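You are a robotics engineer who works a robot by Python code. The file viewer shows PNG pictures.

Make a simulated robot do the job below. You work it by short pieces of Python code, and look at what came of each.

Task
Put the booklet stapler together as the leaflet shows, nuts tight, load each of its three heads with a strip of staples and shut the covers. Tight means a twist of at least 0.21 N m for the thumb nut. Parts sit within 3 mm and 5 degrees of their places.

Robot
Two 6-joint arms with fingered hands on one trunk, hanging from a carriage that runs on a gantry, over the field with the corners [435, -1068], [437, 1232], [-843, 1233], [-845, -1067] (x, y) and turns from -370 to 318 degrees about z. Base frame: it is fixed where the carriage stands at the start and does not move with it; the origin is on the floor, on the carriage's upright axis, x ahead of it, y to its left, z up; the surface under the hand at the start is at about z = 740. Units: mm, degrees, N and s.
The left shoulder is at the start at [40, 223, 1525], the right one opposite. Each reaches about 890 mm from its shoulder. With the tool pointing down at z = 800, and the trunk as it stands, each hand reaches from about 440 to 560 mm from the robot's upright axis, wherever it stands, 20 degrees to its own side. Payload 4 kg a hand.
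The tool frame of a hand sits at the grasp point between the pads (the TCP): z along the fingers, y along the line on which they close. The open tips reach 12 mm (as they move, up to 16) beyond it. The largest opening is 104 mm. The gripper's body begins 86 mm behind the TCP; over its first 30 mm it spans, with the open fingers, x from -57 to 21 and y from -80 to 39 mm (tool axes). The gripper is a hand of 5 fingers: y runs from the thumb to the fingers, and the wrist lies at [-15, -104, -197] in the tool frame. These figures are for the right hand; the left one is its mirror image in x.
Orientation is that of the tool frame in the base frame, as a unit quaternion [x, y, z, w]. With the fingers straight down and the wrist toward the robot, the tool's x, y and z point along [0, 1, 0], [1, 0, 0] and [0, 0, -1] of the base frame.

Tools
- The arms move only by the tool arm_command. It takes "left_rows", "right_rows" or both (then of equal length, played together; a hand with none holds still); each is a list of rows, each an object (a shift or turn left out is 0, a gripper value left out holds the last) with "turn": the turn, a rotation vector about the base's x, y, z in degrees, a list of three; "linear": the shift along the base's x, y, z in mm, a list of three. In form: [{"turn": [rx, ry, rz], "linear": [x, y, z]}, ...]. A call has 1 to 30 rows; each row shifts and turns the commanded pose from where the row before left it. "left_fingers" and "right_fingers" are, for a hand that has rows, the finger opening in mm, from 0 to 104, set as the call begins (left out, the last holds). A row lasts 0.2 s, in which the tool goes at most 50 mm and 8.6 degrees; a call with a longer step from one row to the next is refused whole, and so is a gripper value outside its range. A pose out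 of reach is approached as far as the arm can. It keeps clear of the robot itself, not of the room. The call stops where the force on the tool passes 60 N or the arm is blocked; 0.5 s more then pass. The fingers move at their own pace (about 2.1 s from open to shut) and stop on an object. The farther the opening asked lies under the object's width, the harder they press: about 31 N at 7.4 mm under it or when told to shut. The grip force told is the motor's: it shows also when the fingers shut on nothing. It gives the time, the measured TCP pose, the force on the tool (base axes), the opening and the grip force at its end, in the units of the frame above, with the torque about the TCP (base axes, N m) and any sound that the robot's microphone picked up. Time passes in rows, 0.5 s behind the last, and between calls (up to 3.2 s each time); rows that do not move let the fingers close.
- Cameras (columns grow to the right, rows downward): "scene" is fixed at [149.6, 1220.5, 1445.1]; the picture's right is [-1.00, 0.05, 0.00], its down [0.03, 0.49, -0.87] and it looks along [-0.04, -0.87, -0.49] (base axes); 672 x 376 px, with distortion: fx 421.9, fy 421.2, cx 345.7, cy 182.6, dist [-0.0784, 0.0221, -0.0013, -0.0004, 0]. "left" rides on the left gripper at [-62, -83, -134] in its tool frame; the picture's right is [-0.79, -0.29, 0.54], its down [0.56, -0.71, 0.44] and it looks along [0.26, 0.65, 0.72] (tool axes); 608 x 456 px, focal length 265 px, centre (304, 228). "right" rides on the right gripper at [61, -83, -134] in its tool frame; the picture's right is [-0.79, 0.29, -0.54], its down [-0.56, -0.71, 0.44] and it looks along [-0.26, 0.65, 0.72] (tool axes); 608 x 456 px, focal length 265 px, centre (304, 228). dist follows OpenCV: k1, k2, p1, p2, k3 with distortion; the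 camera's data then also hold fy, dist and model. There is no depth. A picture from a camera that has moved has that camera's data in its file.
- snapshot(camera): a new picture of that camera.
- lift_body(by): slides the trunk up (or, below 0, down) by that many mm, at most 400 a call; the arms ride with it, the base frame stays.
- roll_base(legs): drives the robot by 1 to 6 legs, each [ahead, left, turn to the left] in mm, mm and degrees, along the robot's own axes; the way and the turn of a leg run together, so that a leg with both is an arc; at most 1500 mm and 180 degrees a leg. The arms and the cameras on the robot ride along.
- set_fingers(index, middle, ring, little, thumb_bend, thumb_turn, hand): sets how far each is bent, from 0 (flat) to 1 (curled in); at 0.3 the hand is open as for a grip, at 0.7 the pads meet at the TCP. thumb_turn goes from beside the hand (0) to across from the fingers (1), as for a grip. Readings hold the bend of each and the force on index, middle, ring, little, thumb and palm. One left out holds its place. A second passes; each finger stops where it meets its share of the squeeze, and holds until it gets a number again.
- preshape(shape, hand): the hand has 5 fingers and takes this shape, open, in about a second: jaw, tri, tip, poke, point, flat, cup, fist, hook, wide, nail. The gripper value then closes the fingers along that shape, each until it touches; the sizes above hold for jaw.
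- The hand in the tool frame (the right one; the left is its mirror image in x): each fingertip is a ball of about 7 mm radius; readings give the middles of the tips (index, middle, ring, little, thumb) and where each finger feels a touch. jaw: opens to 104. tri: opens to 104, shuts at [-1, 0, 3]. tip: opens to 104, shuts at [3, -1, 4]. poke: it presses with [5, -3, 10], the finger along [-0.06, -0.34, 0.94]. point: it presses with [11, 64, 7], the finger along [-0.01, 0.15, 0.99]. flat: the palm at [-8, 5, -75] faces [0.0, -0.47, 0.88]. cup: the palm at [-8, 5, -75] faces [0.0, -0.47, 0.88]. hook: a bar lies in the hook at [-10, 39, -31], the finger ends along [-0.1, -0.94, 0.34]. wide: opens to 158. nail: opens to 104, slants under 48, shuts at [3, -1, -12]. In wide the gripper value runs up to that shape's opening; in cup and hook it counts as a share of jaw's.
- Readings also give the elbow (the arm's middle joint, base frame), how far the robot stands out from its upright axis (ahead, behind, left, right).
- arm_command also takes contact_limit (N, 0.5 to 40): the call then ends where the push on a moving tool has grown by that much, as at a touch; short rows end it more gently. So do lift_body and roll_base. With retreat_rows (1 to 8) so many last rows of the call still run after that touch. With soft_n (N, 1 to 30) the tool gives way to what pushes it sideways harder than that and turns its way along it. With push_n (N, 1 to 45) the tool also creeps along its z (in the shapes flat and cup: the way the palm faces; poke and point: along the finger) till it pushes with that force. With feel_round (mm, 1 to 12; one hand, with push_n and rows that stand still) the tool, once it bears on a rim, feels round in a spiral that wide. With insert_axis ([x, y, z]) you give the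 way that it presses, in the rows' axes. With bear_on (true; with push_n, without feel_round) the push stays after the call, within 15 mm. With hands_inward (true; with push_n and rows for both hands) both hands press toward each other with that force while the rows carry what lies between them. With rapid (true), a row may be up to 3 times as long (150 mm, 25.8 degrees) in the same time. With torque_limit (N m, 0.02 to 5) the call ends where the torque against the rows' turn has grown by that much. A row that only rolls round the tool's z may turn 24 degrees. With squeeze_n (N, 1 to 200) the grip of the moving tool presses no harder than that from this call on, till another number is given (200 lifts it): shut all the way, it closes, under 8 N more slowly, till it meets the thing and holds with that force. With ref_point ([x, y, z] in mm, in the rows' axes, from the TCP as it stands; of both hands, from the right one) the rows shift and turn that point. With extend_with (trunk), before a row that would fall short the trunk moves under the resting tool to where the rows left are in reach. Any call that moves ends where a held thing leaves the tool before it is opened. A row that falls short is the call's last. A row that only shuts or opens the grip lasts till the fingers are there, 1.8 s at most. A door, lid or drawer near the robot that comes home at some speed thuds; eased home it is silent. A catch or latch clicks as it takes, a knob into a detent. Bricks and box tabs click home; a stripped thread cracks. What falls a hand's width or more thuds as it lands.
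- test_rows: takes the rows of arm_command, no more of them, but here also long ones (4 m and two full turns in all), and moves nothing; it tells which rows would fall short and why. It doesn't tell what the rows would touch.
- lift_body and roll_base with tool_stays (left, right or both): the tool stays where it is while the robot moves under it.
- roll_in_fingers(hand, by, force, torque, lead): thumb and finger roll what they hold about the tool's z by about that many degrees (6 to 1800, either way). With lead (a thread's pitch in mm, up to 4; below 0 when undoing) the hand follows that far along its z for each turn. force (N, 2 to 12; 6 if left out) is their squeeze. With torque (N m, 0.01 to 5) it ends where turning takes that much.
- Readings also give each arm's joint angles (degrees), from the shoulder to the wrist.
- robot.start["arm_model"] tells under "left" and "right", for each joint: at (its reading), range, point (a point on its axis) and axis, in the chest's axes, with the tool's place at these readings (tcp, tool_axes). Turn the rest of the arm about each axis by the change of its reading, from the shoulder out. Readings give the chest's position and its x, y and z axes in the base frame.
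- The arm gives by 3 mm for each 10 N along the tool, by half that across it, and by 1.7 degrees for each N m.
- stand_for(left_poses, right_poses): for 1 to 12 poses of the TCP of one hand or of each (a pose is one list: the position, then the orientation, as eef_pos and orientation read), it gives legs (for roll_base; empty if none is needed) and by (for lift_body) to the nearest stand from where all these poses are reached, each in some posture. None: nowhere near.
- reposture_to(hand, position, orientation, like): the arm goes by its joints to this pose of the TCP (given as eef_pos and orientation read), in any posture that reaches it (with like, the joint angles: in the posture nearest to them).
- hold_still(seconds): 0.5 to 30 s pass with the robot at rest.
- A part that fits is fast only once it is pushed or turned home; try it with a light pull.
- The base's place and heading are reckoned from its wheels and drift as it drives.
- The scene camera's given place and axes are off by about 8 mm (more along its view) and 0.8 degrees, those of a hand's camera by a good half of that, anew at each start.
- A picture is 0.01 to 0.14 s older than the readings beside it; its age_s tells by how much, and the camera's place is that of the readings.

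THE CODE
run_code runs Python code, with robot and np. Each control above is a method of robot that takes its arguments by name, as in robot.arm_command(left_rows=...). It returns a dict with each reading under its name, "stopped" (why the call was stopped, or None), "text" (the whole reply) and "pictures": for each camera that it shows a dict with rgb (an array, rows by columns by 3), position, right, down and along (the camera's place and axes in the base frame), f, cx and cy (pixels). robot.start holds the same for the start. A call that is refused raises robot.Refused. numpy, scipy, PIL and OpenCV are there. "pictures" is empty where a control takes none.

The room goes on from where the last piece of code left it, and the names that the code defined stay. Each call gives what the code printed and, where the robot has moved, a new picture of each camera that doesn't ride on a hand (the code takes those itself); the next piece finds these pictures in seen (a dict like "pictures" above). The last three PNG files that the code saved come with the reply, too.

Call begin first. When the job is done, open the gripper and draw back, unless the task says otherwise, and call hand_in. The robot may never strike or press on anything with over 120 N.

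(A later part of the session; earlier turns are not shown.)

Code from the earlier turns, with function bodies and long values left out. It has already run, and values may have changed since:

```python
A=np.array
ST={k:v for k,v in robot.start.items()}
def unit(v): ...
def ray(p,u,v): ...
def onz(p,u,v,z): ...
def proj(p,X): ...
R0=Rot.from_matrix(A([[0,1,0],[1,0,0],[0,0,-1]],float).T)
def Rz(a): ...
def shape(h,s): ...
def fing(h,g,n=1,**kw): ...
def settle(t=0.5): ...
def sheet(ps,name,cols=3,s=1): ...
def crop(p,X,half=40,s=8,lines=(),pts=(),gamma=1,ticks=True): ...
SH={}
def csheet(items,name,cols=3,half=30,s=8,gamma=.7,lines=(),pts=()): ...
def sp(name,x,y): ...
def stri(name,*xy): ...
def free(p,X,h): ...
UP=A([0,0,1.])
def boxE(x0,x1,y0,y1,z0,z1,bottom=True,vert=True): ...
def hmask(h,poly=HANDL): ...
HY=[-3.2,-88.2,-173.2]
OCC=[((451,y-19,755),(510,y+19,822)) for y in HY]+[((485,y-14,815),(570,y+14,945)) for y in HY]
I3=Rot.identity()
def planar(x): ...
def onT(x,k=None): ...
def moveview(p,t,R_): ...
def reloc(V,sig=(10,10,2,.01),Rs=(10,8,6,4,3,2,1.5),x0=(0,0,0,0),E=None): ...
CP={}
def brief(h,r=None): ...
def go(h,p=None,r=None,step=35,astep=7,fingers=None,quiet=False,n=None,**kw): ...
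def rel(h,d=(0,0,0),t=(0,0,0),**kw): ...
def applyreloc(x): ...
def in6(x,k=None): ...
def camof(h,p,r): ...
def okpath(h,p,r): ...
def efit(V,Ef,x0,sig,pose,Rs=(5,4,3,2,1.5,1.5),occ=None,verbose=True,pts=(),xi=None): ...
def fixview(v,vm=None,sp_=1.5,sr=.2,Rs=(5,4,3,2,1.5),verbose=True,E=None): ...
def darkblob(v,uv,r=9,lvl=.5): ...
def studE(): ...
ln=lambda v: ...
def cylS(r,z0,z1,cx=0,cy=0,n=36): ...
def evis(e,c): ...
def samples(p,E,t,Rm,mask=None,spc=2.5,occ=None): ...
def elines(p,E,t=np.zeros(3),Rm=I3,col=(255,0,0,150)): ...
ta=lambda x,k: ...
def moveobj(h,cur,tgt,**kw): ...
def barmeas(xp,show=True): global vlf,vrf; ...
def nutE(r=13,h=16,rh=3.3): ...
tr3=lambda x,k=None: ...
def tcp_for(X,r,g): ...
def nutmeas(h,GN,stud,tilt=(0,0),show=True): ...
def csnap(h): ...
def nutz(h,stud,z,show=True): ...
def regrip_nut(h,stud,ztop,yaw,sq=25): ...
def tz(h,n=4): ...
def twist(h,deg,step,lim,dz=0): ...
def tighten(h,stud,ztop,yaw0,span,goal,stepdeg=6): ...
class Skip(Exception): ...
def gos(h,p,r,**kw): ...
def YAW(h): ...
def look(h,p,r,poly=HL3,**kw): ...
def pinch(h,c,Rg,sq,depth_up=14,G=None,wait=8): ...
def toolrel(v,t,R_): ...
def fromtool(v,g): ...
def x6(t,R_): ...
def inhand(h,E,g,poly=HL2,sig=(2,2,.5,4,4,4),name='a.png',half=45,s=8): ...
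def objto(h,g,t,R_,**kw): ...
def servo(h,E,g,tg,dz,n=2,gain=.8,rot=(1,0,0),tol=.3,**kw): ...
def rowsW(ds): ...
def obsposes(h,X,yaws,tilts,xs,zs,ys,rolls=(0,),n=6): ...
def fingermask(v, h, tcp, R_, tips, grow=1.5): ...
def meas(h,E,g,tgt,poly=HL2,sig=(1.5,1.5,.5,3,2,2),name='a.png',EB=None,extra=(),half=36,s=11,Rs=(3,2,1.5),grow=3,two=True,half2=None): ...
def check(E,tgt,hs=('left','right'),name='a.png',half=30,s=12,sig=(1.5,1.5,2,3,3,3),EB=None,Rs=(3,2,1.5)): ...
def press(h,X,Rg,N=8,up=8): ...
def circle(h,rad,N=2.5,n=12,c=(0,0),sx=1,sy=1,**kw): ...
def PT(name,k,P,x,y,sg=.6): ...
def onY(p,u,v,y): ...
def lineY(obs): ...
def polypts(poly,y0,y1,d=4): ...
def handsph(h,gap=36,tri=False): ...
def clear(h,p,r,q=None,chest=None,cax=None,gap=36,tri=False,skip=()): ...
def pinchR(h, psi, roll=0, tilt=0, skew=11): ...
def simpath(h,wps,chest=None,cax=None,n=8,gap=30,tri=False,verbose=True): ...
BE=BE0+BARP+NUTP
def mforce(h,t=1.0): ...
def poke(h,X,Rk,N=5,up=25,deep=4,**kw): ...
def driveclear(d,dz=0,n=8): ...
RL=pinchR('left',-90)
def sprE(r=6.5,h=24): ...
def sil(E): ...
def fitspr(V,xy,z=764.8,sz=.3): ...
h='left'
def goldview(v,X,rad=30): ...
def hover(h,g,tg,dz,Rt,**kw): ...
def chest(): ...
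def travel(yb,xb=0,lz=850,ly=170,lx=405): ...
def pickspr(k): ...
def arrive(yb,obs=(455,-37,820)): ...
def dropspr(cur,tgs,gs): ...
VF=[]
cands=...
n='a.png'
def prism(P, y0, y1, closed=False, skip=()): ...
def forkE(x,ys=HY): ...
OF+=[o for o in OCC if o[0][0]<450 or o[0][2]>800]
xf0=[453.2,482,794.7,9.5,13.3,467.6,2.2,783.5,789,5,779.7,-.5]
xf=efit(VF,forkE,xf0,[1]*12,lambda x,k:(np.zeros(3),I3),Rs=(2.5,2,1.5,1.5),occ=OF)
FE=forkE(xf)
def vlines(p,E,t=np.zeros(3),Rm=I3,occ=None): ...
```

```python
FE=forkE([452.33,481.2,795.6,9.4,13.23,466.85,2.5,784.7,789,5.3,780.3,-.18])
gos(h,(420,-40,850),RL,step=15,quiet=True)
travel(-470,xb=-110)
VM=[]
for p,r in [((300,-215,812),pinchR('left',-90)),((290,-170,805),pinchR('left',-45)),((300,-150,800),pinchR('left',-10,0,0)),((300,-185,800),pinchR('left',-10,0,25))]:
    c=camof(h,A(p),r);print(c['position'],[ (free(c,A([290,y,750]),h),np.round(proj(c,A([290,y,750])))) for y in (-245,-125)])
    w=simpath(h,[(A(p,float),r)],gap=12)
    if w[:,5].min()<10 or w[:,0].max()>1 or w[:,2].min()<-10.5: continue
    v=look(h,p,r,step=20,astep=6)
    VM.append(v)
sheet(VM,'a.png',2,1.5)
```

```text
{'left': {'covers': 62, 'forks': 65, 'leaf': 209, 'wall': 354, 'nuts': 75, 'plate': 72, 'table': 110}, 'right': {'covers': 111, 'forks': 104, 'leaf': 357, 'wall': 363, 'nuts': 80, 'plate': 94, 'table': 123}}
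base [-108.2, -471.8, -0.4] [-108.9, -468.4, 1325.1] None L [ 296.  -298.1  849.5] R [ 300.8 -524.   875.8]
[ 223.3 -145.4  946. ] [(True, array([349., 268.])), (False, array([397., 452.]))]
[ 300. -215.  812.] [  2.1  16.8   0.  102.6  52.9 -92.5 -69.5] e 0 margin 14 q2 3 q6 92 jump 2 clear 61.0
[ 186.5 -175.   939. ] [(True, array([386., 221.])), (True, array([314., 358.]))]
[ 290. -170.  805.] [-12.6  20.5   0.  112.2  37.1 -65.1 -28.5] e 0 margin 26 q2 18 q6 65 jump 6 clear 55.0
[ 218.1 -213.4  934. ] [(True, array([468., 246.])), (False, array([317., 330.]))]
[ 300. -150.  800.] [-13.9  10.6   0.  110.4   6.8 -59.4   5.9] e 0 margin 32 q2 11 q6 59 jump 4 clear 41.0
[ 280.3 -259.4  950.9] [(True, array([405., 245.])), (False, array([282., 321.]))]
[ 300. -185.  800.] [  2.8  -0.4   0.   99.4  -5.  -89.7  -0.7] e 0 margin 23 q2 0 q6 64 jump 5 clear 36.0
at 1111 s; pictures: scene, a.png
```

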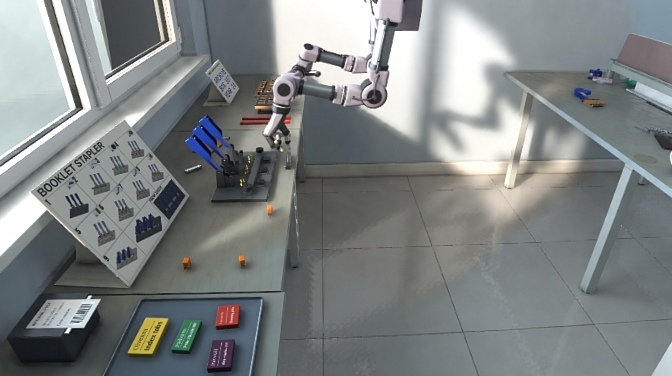

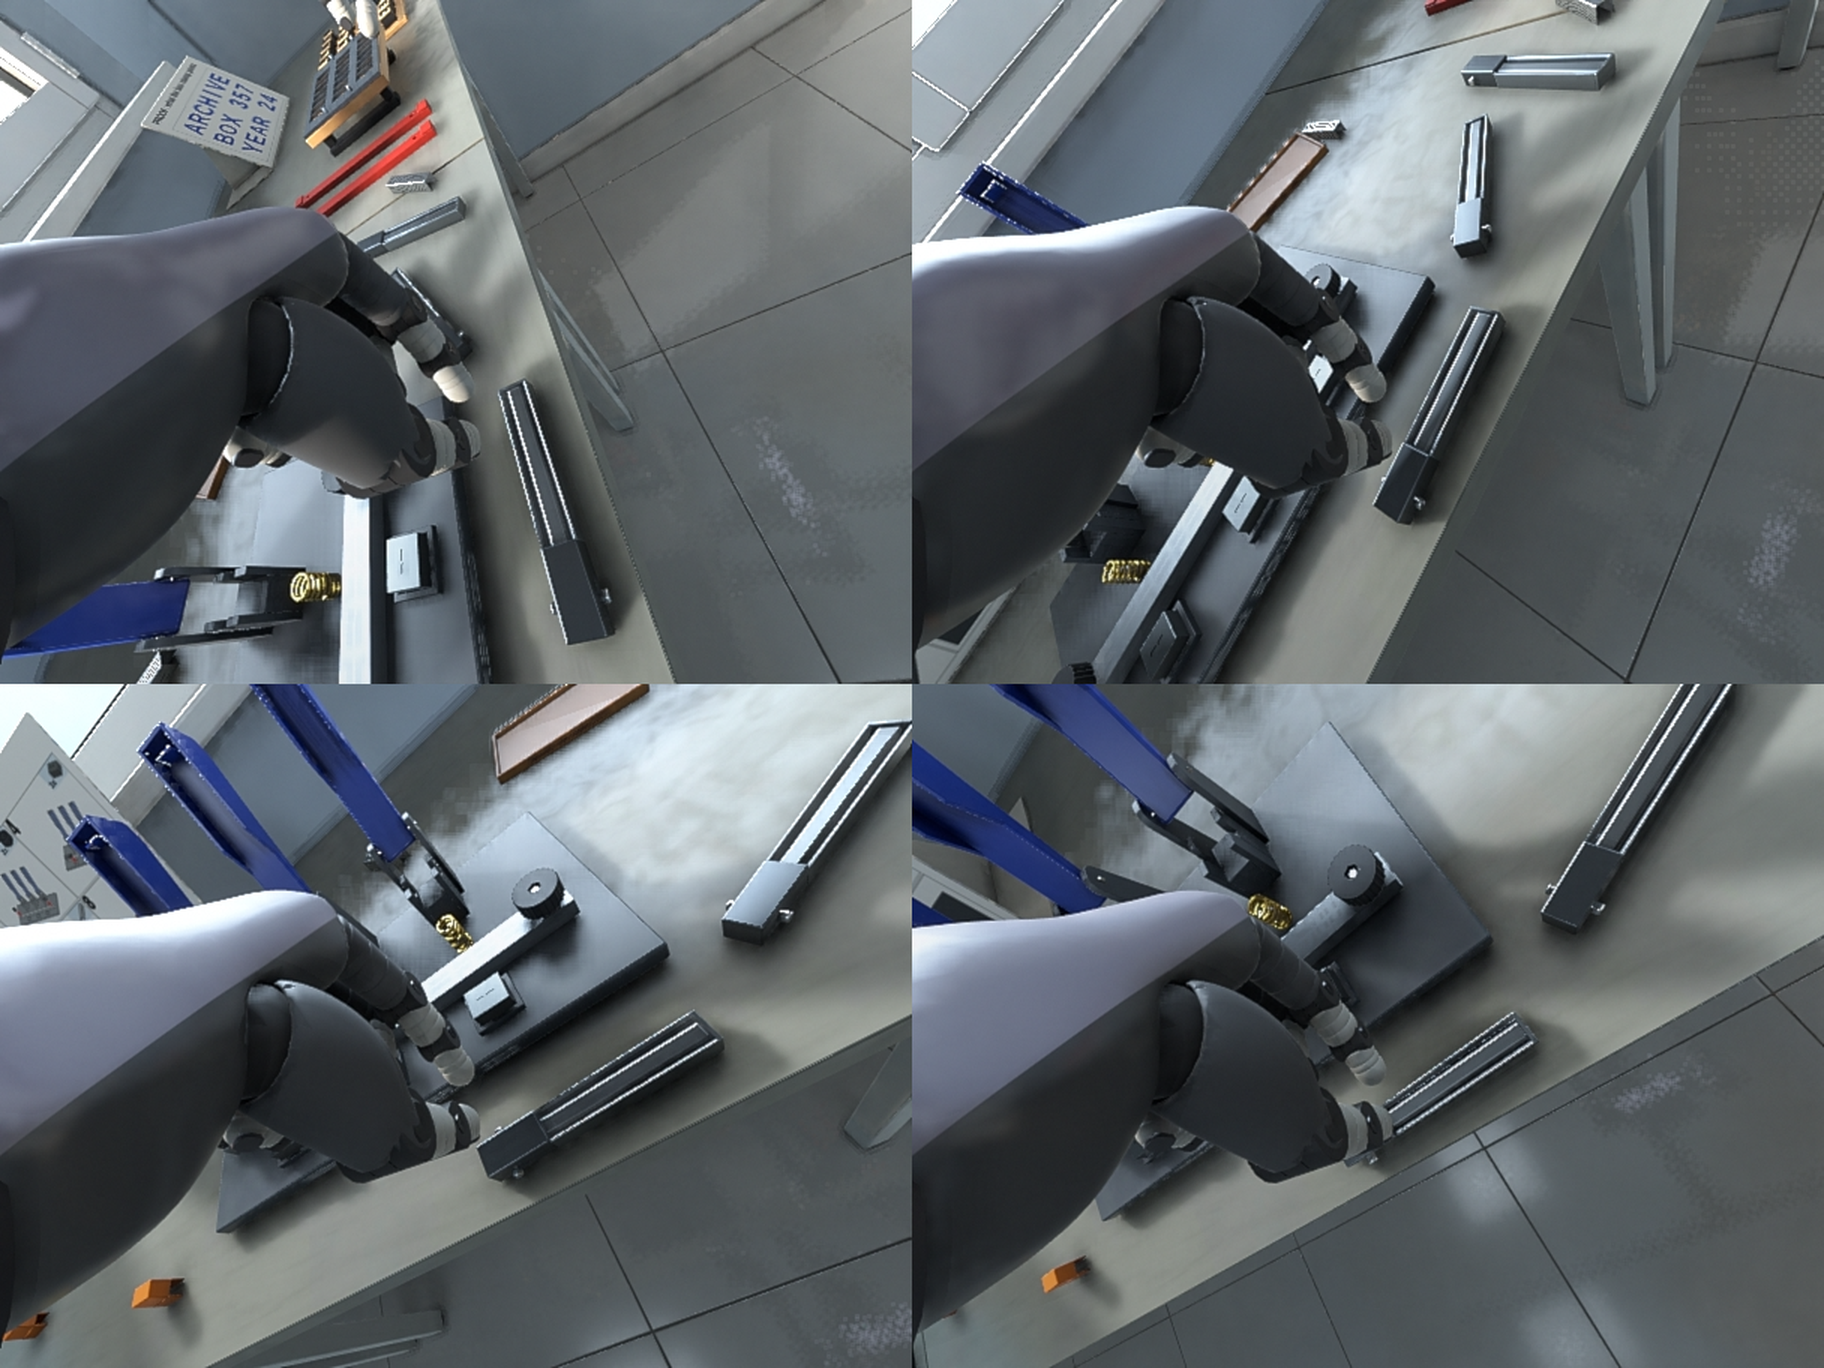

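```python
x=reloc(VM)
VM=[moveview(v,*planar(x)) for v in VM]; applyreloc(x)
VM=[fixview(v,Rs=(3,2,1.5)) for v in VM]
pr=A([onz(VM[0],385,400,752),onz(VM[0],345,262,752)]);print(pr)
csheet([(v,pr[0]) for v in VM[:3]]+[(v,pr[1]) for v in VM[:3]],'a.png',3,half=40,s=8,gamma=.6)
```

```text
fit [0.88, -0.54, 0.13, -0.0] sd [0.1, 0.09, 0.05, 0.01] n 525 / 578 med 0.5
TW [-0.1 -0.9  0.6] 0.07
fix left [-1.01, -0.75, 1.16, -0.1, -0.02, 0.01] at mid [-1.  -1.   1.1] n 86 med 0.19
fix left [0.13, -0.75, -1.36, 0.13, -0.16, 0.07] at mid [ 0.5 -0.1 -0.6] n 176 med 0.24
fix left [-0.01, 0.58, -0.29, 0.11, 0.02, -0.09] at mid [ 0.1  0.6 -0.1] n 165 med 0.22
fix left [0.13, -0.15, -0.12, 0.01, -0.03, -0.09] at mid [ 0.5 -0.3 -0. ] n 117 med 0.24
[[ 288.3 -144.7  752. ]
 [ 290.8 -243.1  752. ]]
at 1111 s; pictures: a.png
```

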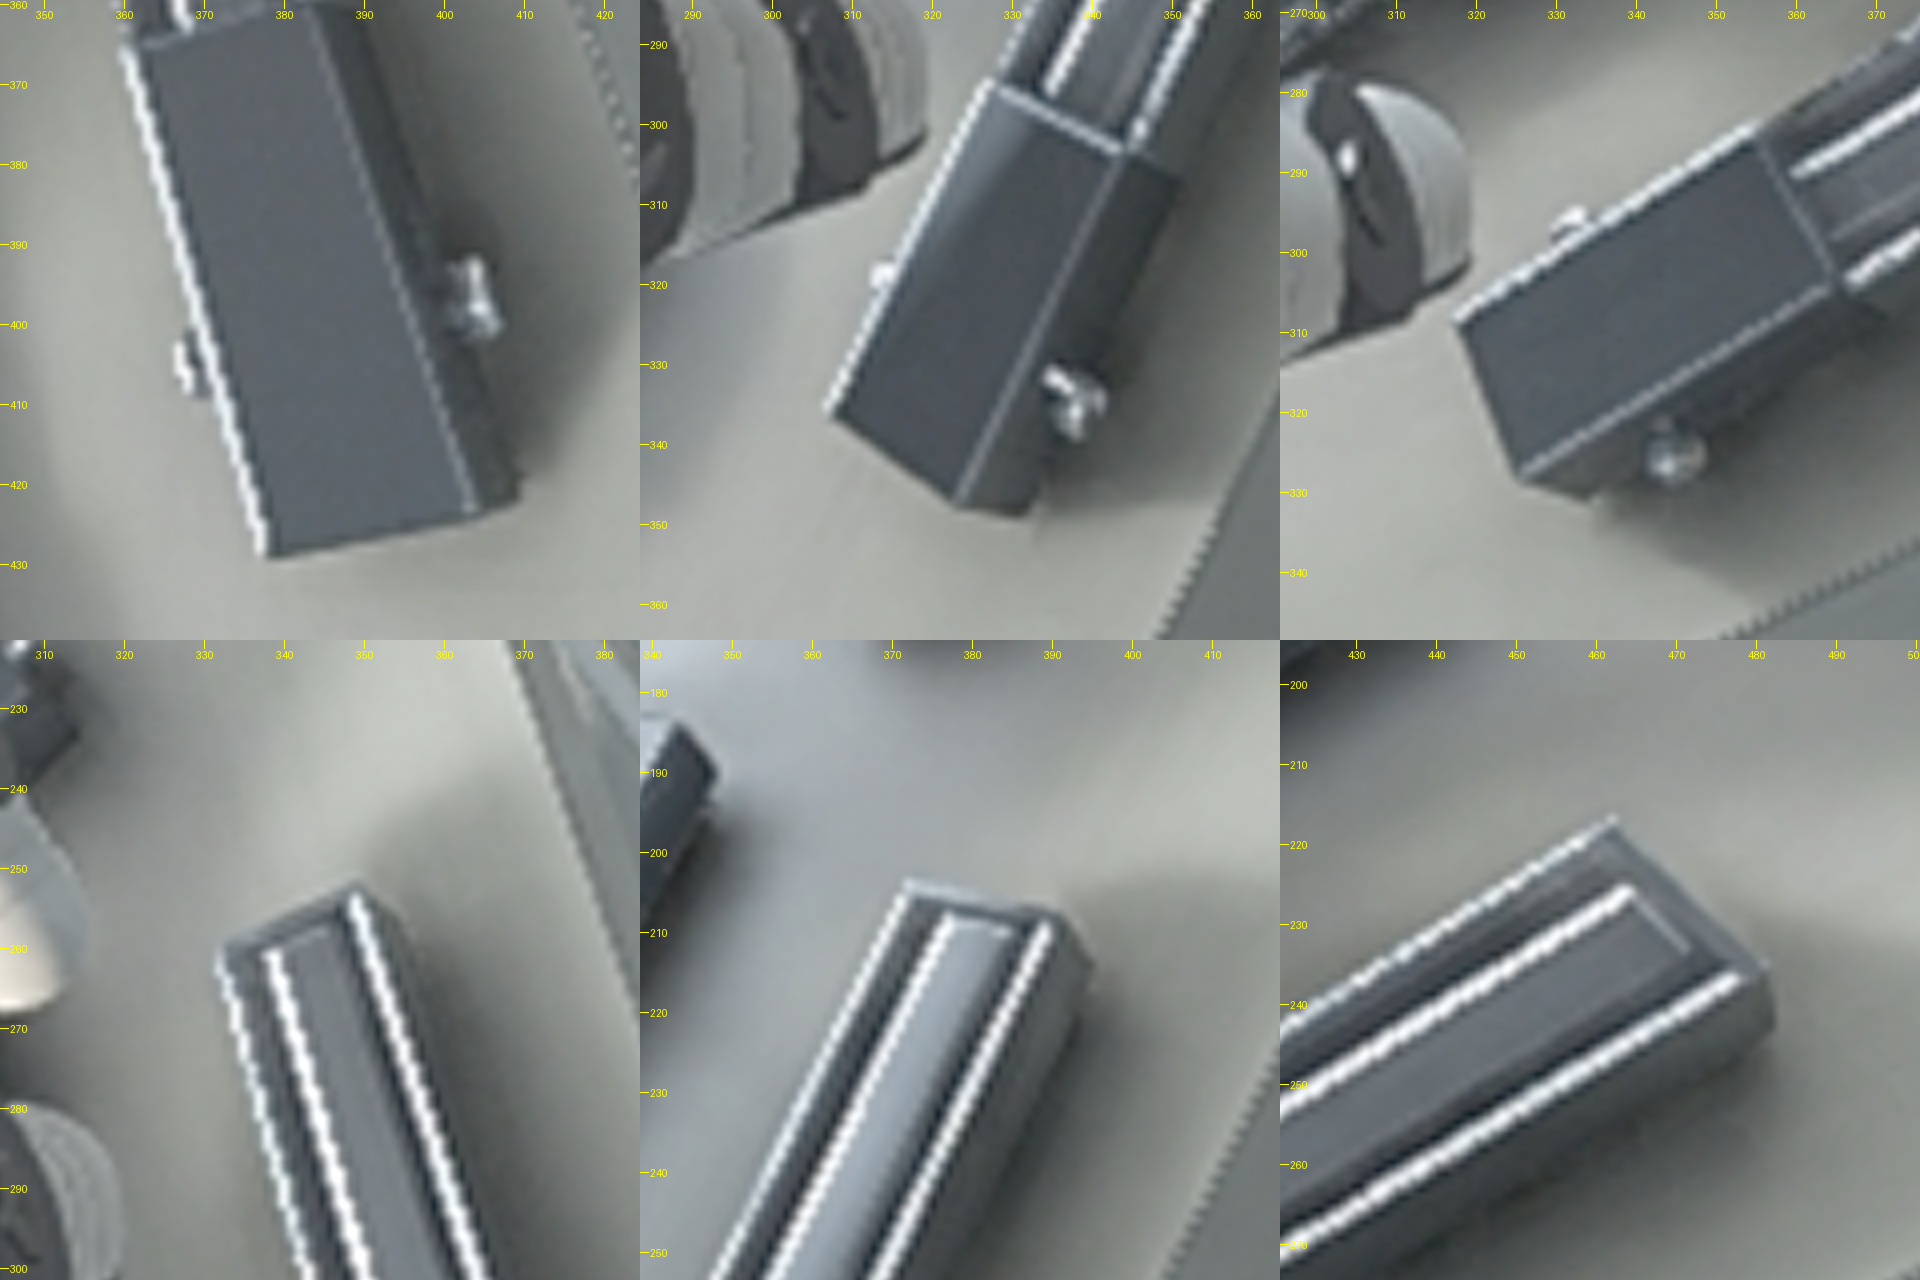

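```python
n='a.png'
print('rear top');a=stri(n,(262,558),(827,415),(1453,320));b=stri(n,(477,515),(957,505),(1520,480))
print('rear bottom');stri(n,(520,497),(1028,517),(1592,502))
print('block front');stri(n,(125,50),(985,80),(1757,122));stri(n,(1122,153),(1833,287));stri(n,(1180,182),(1885,315))
print('pin end');stri(n,(483,298),(1083,410),(1675,460))
print('front top');c=stri(n,(216,950),(905,878),(1612,815));d=stri(n,(358,882),(1055,905),(1772,968))
print('front bottom');stri(n,(402,940),(1095,965),(1778,1015))
print('rail front');stri(n,(266,950),(947,914),(1628,885));stri(n,(328,928),(1013,932),(1692,950))
print('rail back');stri(n,(183,28),(1050,95),(1795,175))
```

```text
rear top
[ 296.4 -130.9  753.3] [0.9 0.3 0.6]
[ 280.1 -131.7  752.6] [0.7 0.1 0.6]
rear bottom
[ 280.5 -131.8  738.1] [0.8 0.1 0.8]
block front
[ 298.6 -165.8  752.4] [0.4 0.2 0.4]
[ 280.3 -166.4  755.1] [0.1 0.1]
[ 280.7 -166.4  741.8] [0.1 0.1]
pin end
[ 276.7 -144.3  746.5] [0.6 0.4 0.2]
front top
[ 303.5 -251.7  749.3] [0.4 0.6 0.4]
[ 285.5 -252.3  750.1] [0.5 0.8 0.7]
front bottom
[ 288.8 -254.7  730.3] [0.9 1.  0.2]
rail front
[ 297.6 -249.2  748.8] [0.3 0.3 0.4]
[ 290.8 -249.8  746.9] [0.3 0.4 0.4]
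rail back
[ 293.4 -166.9  749.9] [0.8 0.7 0.7]
at 1111 s; pictures: none, as the robot has not moved
```

```python
def magE(d,full=True):
    xf_,xb,xr,w,H,rw,rh,Hb=d[:8]
    E=boxE(xf_,xr,-w,w,0,H)
    E+=[(A([xb,-w,H]),A([xb,w,H]),UP,A([-1.,0,0]))]
    if full:
        E+=[(A([xf_+3,s*rw,rh]),A([xb-3,s*rw,rh]),UP,A([0,s,0.])) for s in(-1,1)]
    return E
MD=[-108.5,-22.5,12.5,8.8,13.5,4,11.5,13.5]
def mpose(x,k=None):
    t=A([x[8],x[9],740.7]);
    if k is not None: t=t+x[11+3*k:14+3*k]
    return t,Rz(x[10])
x0=[*MD,289,-144,92.5]+[0]*12
sg=[3,3,.001,1,2,1,2,.01,3,3,2]+[.6]*12
pts=[]
xm=efit(VM,lambda x:magE(x,False),x0,sg,mpose,Rs=(4,3,2,1.5,1.5))
ME=magE(xm,False)
ims=[]
for X in (A([0,0,7]),A([-100,0,7])):
    for k,v in enumerate(VM[:3]):
        t,R_=mpose(xm,k);ims.append(crop(v,t+R_.apply(X),40,8,elines(v,ME,t,R_),gamma=.6))
sheet(ims,'b.png',3)
```

```text
fit [-107.08, -21.72, 12.5, 8.52, 14.21, 4.0, 11.5, 13.5, 288.78, -143.89, 92.21, -0.03, 0.05, 0.41, -0.22, 0.13, -0.55, -0.12, 0.27, -0.66, 0.37, -0.46, 0.42] sd [0.4, 0.25, 0.0, 0.06, 0.33, 1.0, 2.0, 0.01, 0.34, 0.37, 0.08, 0.34, 0.36, 0.54, 0.36, 0.35, 0.49, 0.35, 0.35, 0.5, 0.34, 0.42, 0.59] n 535 / 665 med 0.46
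at 1111 s; pictures: b.png
```

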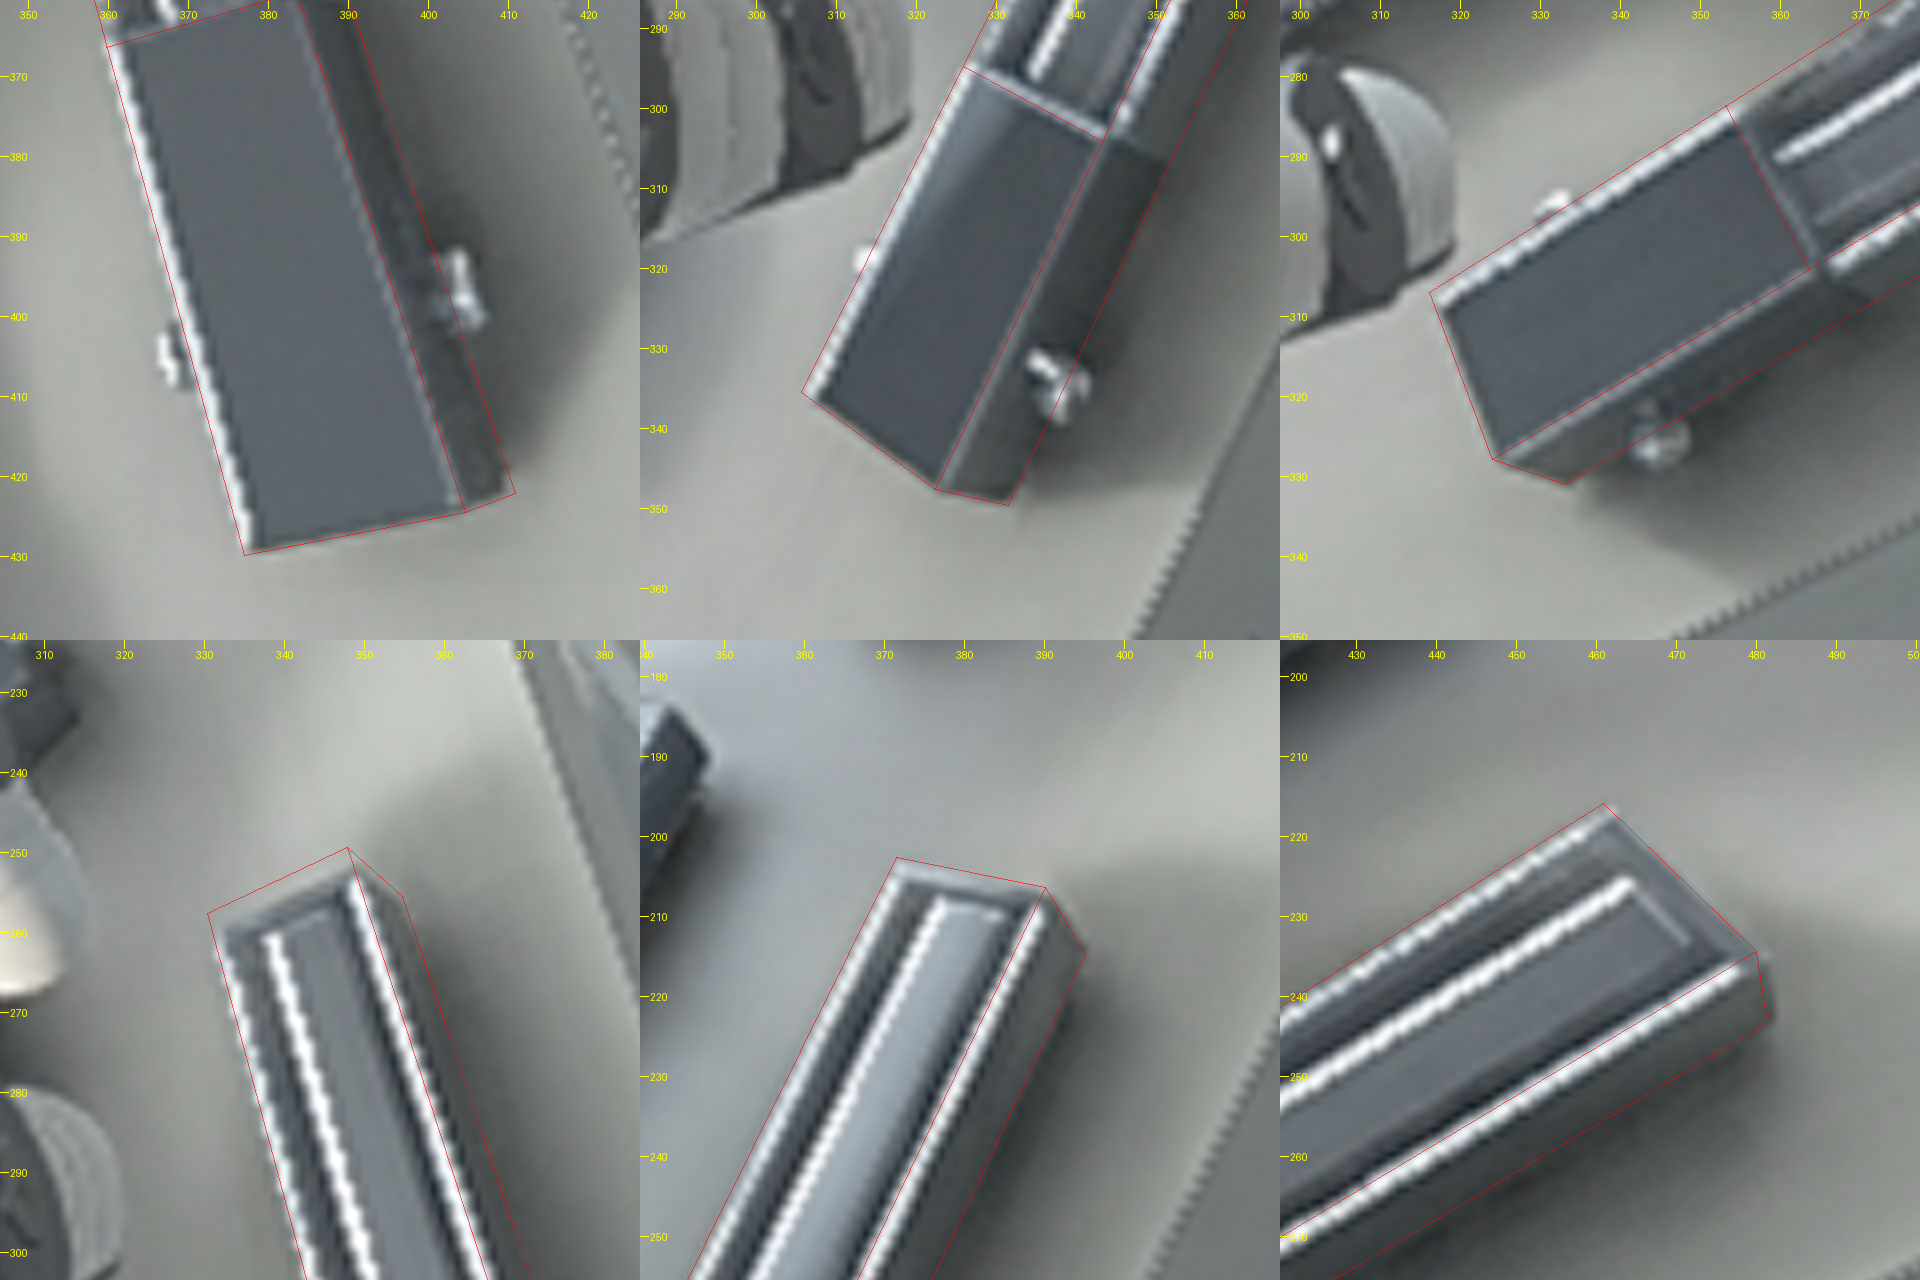

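```python
SH['b.png']=([(v,im.info['o']) for v,im in zip(VM[:3]*2,ims)],3,640)
def inmodel(name,q,t,R_,axis,val):
    o,d=ray(*sp(name,*q));o=R_.inv().apply(o-t);d=R_.inv().apply(d);return o+d*(val-o[axis])/d[axis]
for k,q in enumerate([(466,292),(1067,393),(1660,440)]):
    print([inmodel('b.png',q,*mpose(xm,k),1,y) for y in(12,13,14)])
print([inmodel('b.png',(165,360),*mpose(xm,0),1,y) for y in(-12,-13,-14)])
for k,qs in enumerate([[(272,935),(330,912)],[(942,900),(1003,916)],[(1632,880),(1690,942)]]):
    print([[inmodel('b.png',q,*mpose(xm,k),2,z) for q in qs] for z in(10,12)])
rel(h,(0,0,25),quiet=True)
shape(h,'tri');fing(h,28,6,quiet=True);print(ST['left_fingertips'])
tm,Rm_=mpose(xm)
GT=A([1.,-0.3,3.5])
def magpose(tm,Rm_,xg=-45,zg=8.6):
    Rg=Rm_*Rz(-90)*R0;return tm+Rm_.apply([xg,0,zg])-Rg.apply(GT),Rg
pg,Rg=magpose(tm,Rm_);print(pg)
w=simpath(h,[(pg+[0,0,40],Rg),(pg,Rg)],gap=28,tri=True)
```

```text
[array([-0.1, 12. ,  7.7]), array([-0. , 13. , 11.4]), array([ 0.1, 14. , 15.2])]
[array([ 0.1, 12. ,  6.1]), array([-0.2, 13. ,  8.1]), array([-0.4, 14. , 10.1])]
[array([-0.5, 12. ,  7. ]), array([-1.4, 13. ,  9.8]), array([-2.4, 14. , 12.6])]
[array([ -0.2, -12. ,  10.8]), array([ -0.2, -13. ,   8.2]), array([ -0.3, -14. ,   5.7])]
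[[array([-103.8,   -3.7,   10. ]), array([-103.4,    3.3,   10. ])], [array([-102.7,   -3. ,   12. ]), array([-102.3,    3.9,   12. ])]]
[[array([-105.3,   -3.9,   10. ]), array([-105. ,    3.4,   10. ])], [array([-104.4,   -2.7,   12. ]), array([-104.1,    4.5,   12. ])]]
[[array([-105.4,   -3.5,   10. ]), array([-105.1,    3.5,   10. ])], [array([-105. ,   -2.6,   12. ]), array([-104.7,    4.3,   12. ])]]
[[-7.9, 20.8, 4.3], [10.2, 21.1, 4.1], [25.9, -7.5, -55.0], [42.5, -10.0, -62.0], [-0.1, -21.8, 3.1]]
[ 290.8 -189.8  752.8]
[ 290.8 -189.8  792.8] [-14.7   1.3   0.  110.8  -0.8 -59.2   3.6] e 0 margin 23 q2 0 q6 59 jump 5 clear 36.0
[ 290.8 -189.8  752.8] [-14.3   1.2   0.  103.1  -1.1 -51.9   3.6] e 0 margin 24 q2 1 q6 52 jump 1 clear 7.0
at 1115 s; pictures: scene
```

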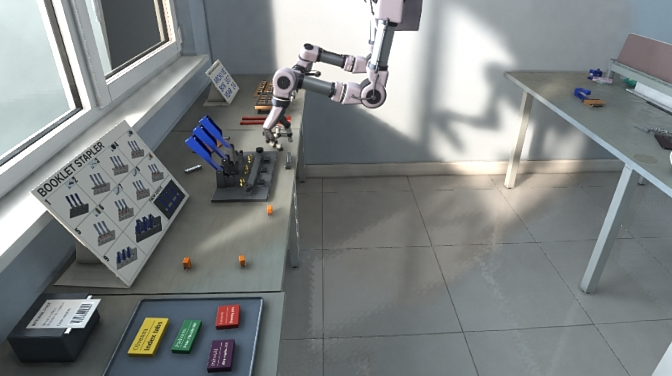

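```python
MD=[-107,-21.7,12.5,8.5,14,3.6,10.3,14]
ME=magE(MD,False)
def pinE(r=2.25,y=12.6,z=7.3):
    E=[];a=np.linspace(0,2*np.pi,11)
    for s in(-1,1):
        P=np.stack([r*np.cos(a),a*0+s*y,z+r*np.sin(a)],1)
        E+=[(P[i],P[i+1],A([0,s,0.]),unit(A([P[i][0]+P[i+1][0],0,P[i][2]+P[i+1][2]-2*z]))) for i in range(10)]
    return E
MP=pinE()
HT=np.array([[0,160],[170,135],[225,125],[265,150],[305,205],[316,236],[312,252],[296,258],[270,262],[276,286],[292,290],[310,290],[326,300],[332,320],[305,345],[245,358],[150,345],[0,456]])
def fitmag(V,tm,Rm_,Rs=(4,3,2,1.5),sig=(2,2,.3,2)):
    x=efit(V,ME,[*tm,Rm_.as_euler('ZYX',degrees=True)[0]],sig,onT,Rs=Rs);return onT(x)
gos(h,pg+[0,0,50],Rg,quiet=True)
v=look(h,pg+[0,0,22],Rg,poly=HT,step=10)
tm2,Rm2=fitmag([v],tm,Rm_)
crop(v,(340,280),110,4,elines(v,ME+MP,tm2,Rm2),gamma=.6).save('a.png')
```

```text
fit [287.63, -143.88, 740.57, 92.55] sd [0.47, 0.25, 0.29, 0.33] n 93 / 108 med 0.48
at 1118 s; pictures: scene, a.png
```

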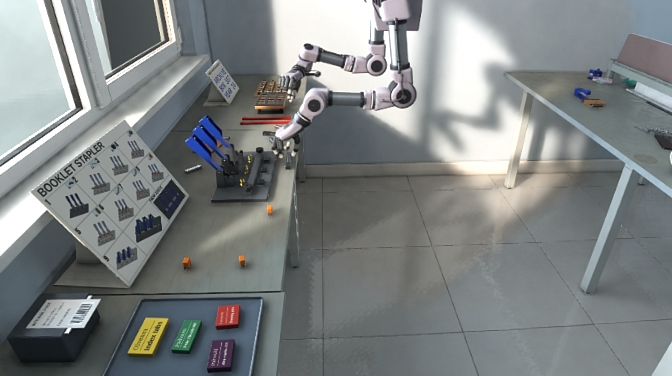

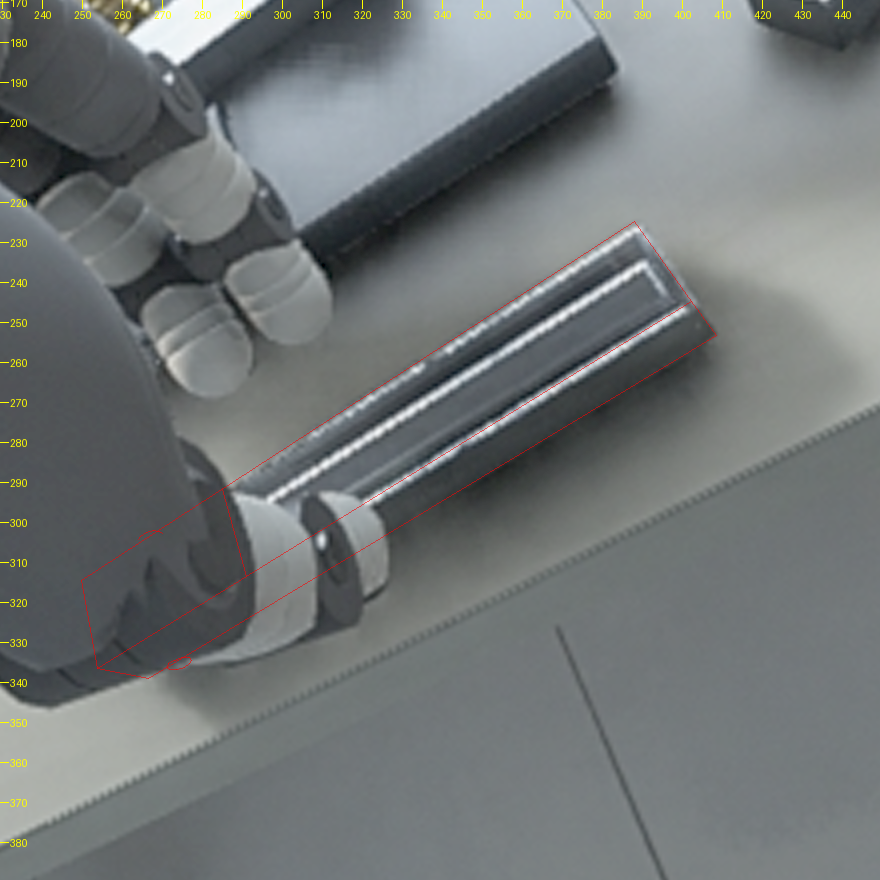

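```python
tm=A([288.2,-143.9,740.7]);Rm_=Rz(92.4)
def grabmag(tm,Rm_,sq=12):
    pg,Rg=magpose(tm,Rm_)
    gos(h,pg+[0,0,14],Rg,step=8,quiet=True)
    f0=mforce(h,.6)
    r=go(h,pg,Rg,step=2.5,contact_limit=3,quiet=True)
    if r['stopped']: brief(h,r);raise Skip('touched on the way down')
    fing(h,0,8,squeeze_n=7,quiet=True);fing(h,0,4,squeeze_n=sq)
    settle();v=csnap(h);v['mask']=hmask(h,HT)
    print(ST['left_fingertips'],ST['left_touch'])
    t1,R1=fitmag([v],tm,Rm_,sig=(1.5,1.5,.2,2));g1=toolrel(v,t1,R1)
    rel(h,(0,0,20),step=4,quiet=True);print('weight',mforce(h,1)-f0)
    v2=csnap(h);v2['mask']=hmask(h,HT)
    x=efit([v2],ME,x6(*fromtool(v2,g1)),(1,1,1.5,1.5,2,2),in6,Rs=(4,3,2,1.5));g2=toolrel(v2,*in6(x))
    print(g1[0],g2[0])
    sheet([crop(w,(340,260),80,5,elines(w,ME+MP,*fromtool(w,g)),gamma=.6) for w,g in((v,g1),(v2,g2))],'a.png',2)
    return g1,g2,v,v2
g1,g2,v,v2=grabmag(tm,Rm_)
```

```text
l p=[ 290.  -189.   752.7] ZYX=[ 2.4 -0.   0.2] F=[-0.7 -0.8  0. ] T=[0.0, 0.01, 0.02] gap=11.2 gf=12.0 ff=[6.3, 5.0, 0.1, 0.0, 11.0, 0.0]
[[-6.4, 11.5, 4.4], [9.9, 12.2, 4.6], [27.5, -4.3, -66.4], [43.7, -7.7, -69.7], [0.2, -16.0, 3.3]] [[-7.2, 6.8, 5.5], [10.3, 7.2, 4.0], None, None, [-0.9, -10.2, 3.4]]
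fit [287.44, -143.59, 740.65, 93.0] sd [0.43, 0.17, 0.2, 0.31] n 100 / 112 med 0.46
weight [ 0.1 -0.  -0.8]
fit [287.03, -144.68, 757.98, 93.96, -1.43, 2.17] sd [0.67, 0.21, 1.0, 0.58, 0.92, 0.73] n 86 / 113 med 0.03
[45.2 -1.6 12.8] [45.5 -1.5 13.8]
at 1128 s; pictures: scene, a.png
```

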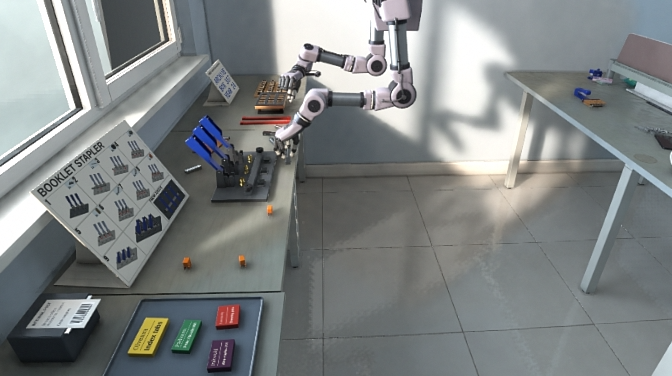

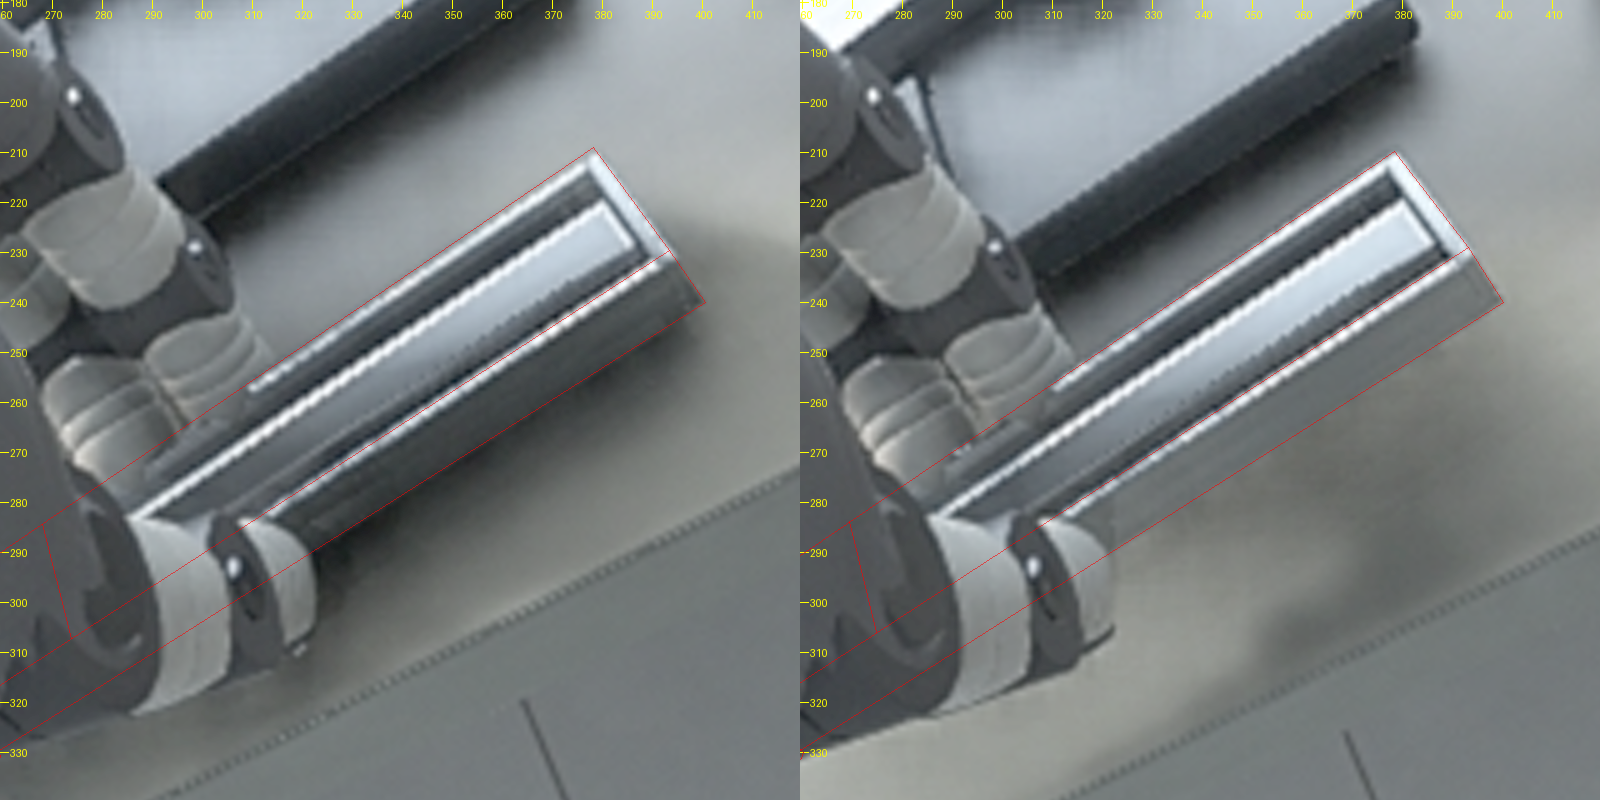

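```python
gm=g1
BE1=BE
BE=BE1+FE
OCC0=list(OCC);OCC=OCC0[3:]+[o for o in OF if o[0][0]>450 and o[0][2]<800]
RM=gm[1].inv()   # hand orientation that puts the magazine along x
print((RM*R0.inv()).as_euler('ZYX',degrees=True))
p=CP[h][0]
gos(h,(p[0],p[1],850),CP[h][1],step=15,quiet=True)
w=simpath(h,[(A([295,-250,850.]),RM)],tri=True)
gos(h,(295,-250,850),RM,astep=5,quiet=True)
arrive(-345,obs=(458,-35,820))
tgm=(A([466.95,HY[2]-.18,780.3]),I3)
objto(h,gm,tgm[0]+[-6,0,45],I3,step=12,quiet=True)
objto(h,gm,tgm[0]+[0,0,24],I3,step=6)
settle();V=[csnap('left'),csnap('right')]
t,R_=fromtool(V[0],gm)
sheet([crop(V[0],(340,270),100,4,elines(V[0],ME+MP,t,R_)+elines(V[0],BE,col=(0,255,255,100)),gamma=.6),crop(V[1],t+[-35,0,0],80,5,elines(V[1],ME+MP,t,R_)+elines(V[1],BE,col=(0,255,255,100)),gamma=.7)],'a.png',2)
```

```text
[-90.7   0.    0.1]
[ 295. -250.  850.] [   5.6   11.3    0.   107.3   50.8 -105.8  -73.6] e 0 margin 9 q2 5 q6 71 jump 10 clear 86.0
{'left': {'covers': 57, 'forks': 61, 'leaf': 259, 'wall': 351, 'nuts': 57, 'plate': 72, 'table': 110}, 'right': {'covers': 211, 'forks': 205, 'leaf': 466, 'wall': 360, 'nuts': 164, 'plate': 167, 'table': 122}}
base [1.2, -346.1, -0.6] [0.2, -348.8, 1325.2] None L [ 405.7 -178.8  850.7] R [ 410.2 -402.   874.7]
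fit [0.07, -0.26, -0.09, -0.0] sd [0.06, 0.07, 0.05, 0.01] n 788 / 908 med 0.28
TW [ 0.1 -0.6  0.6] -0.02
[ 458.  -382.8  820. ] [  2.3  -3.9   0.   92.7  65.2 -71.5 -78.2] e 0 margin 19 q2 -4 q6 72 jump 3 clear 67.0
l p=[ 421.  -173.4  817.3] ZYX=[-90.6  -0.1  -0.1] F=[ 0.3  0.  -1.2] T=[-0.02, 0.05, 0.01] gap=12.3 gf=12.0 ff=[6.6, 5.1, 0.0, 0.0, 11.8, 0.0]
at 1143 s; pictures: scene, a.png
```

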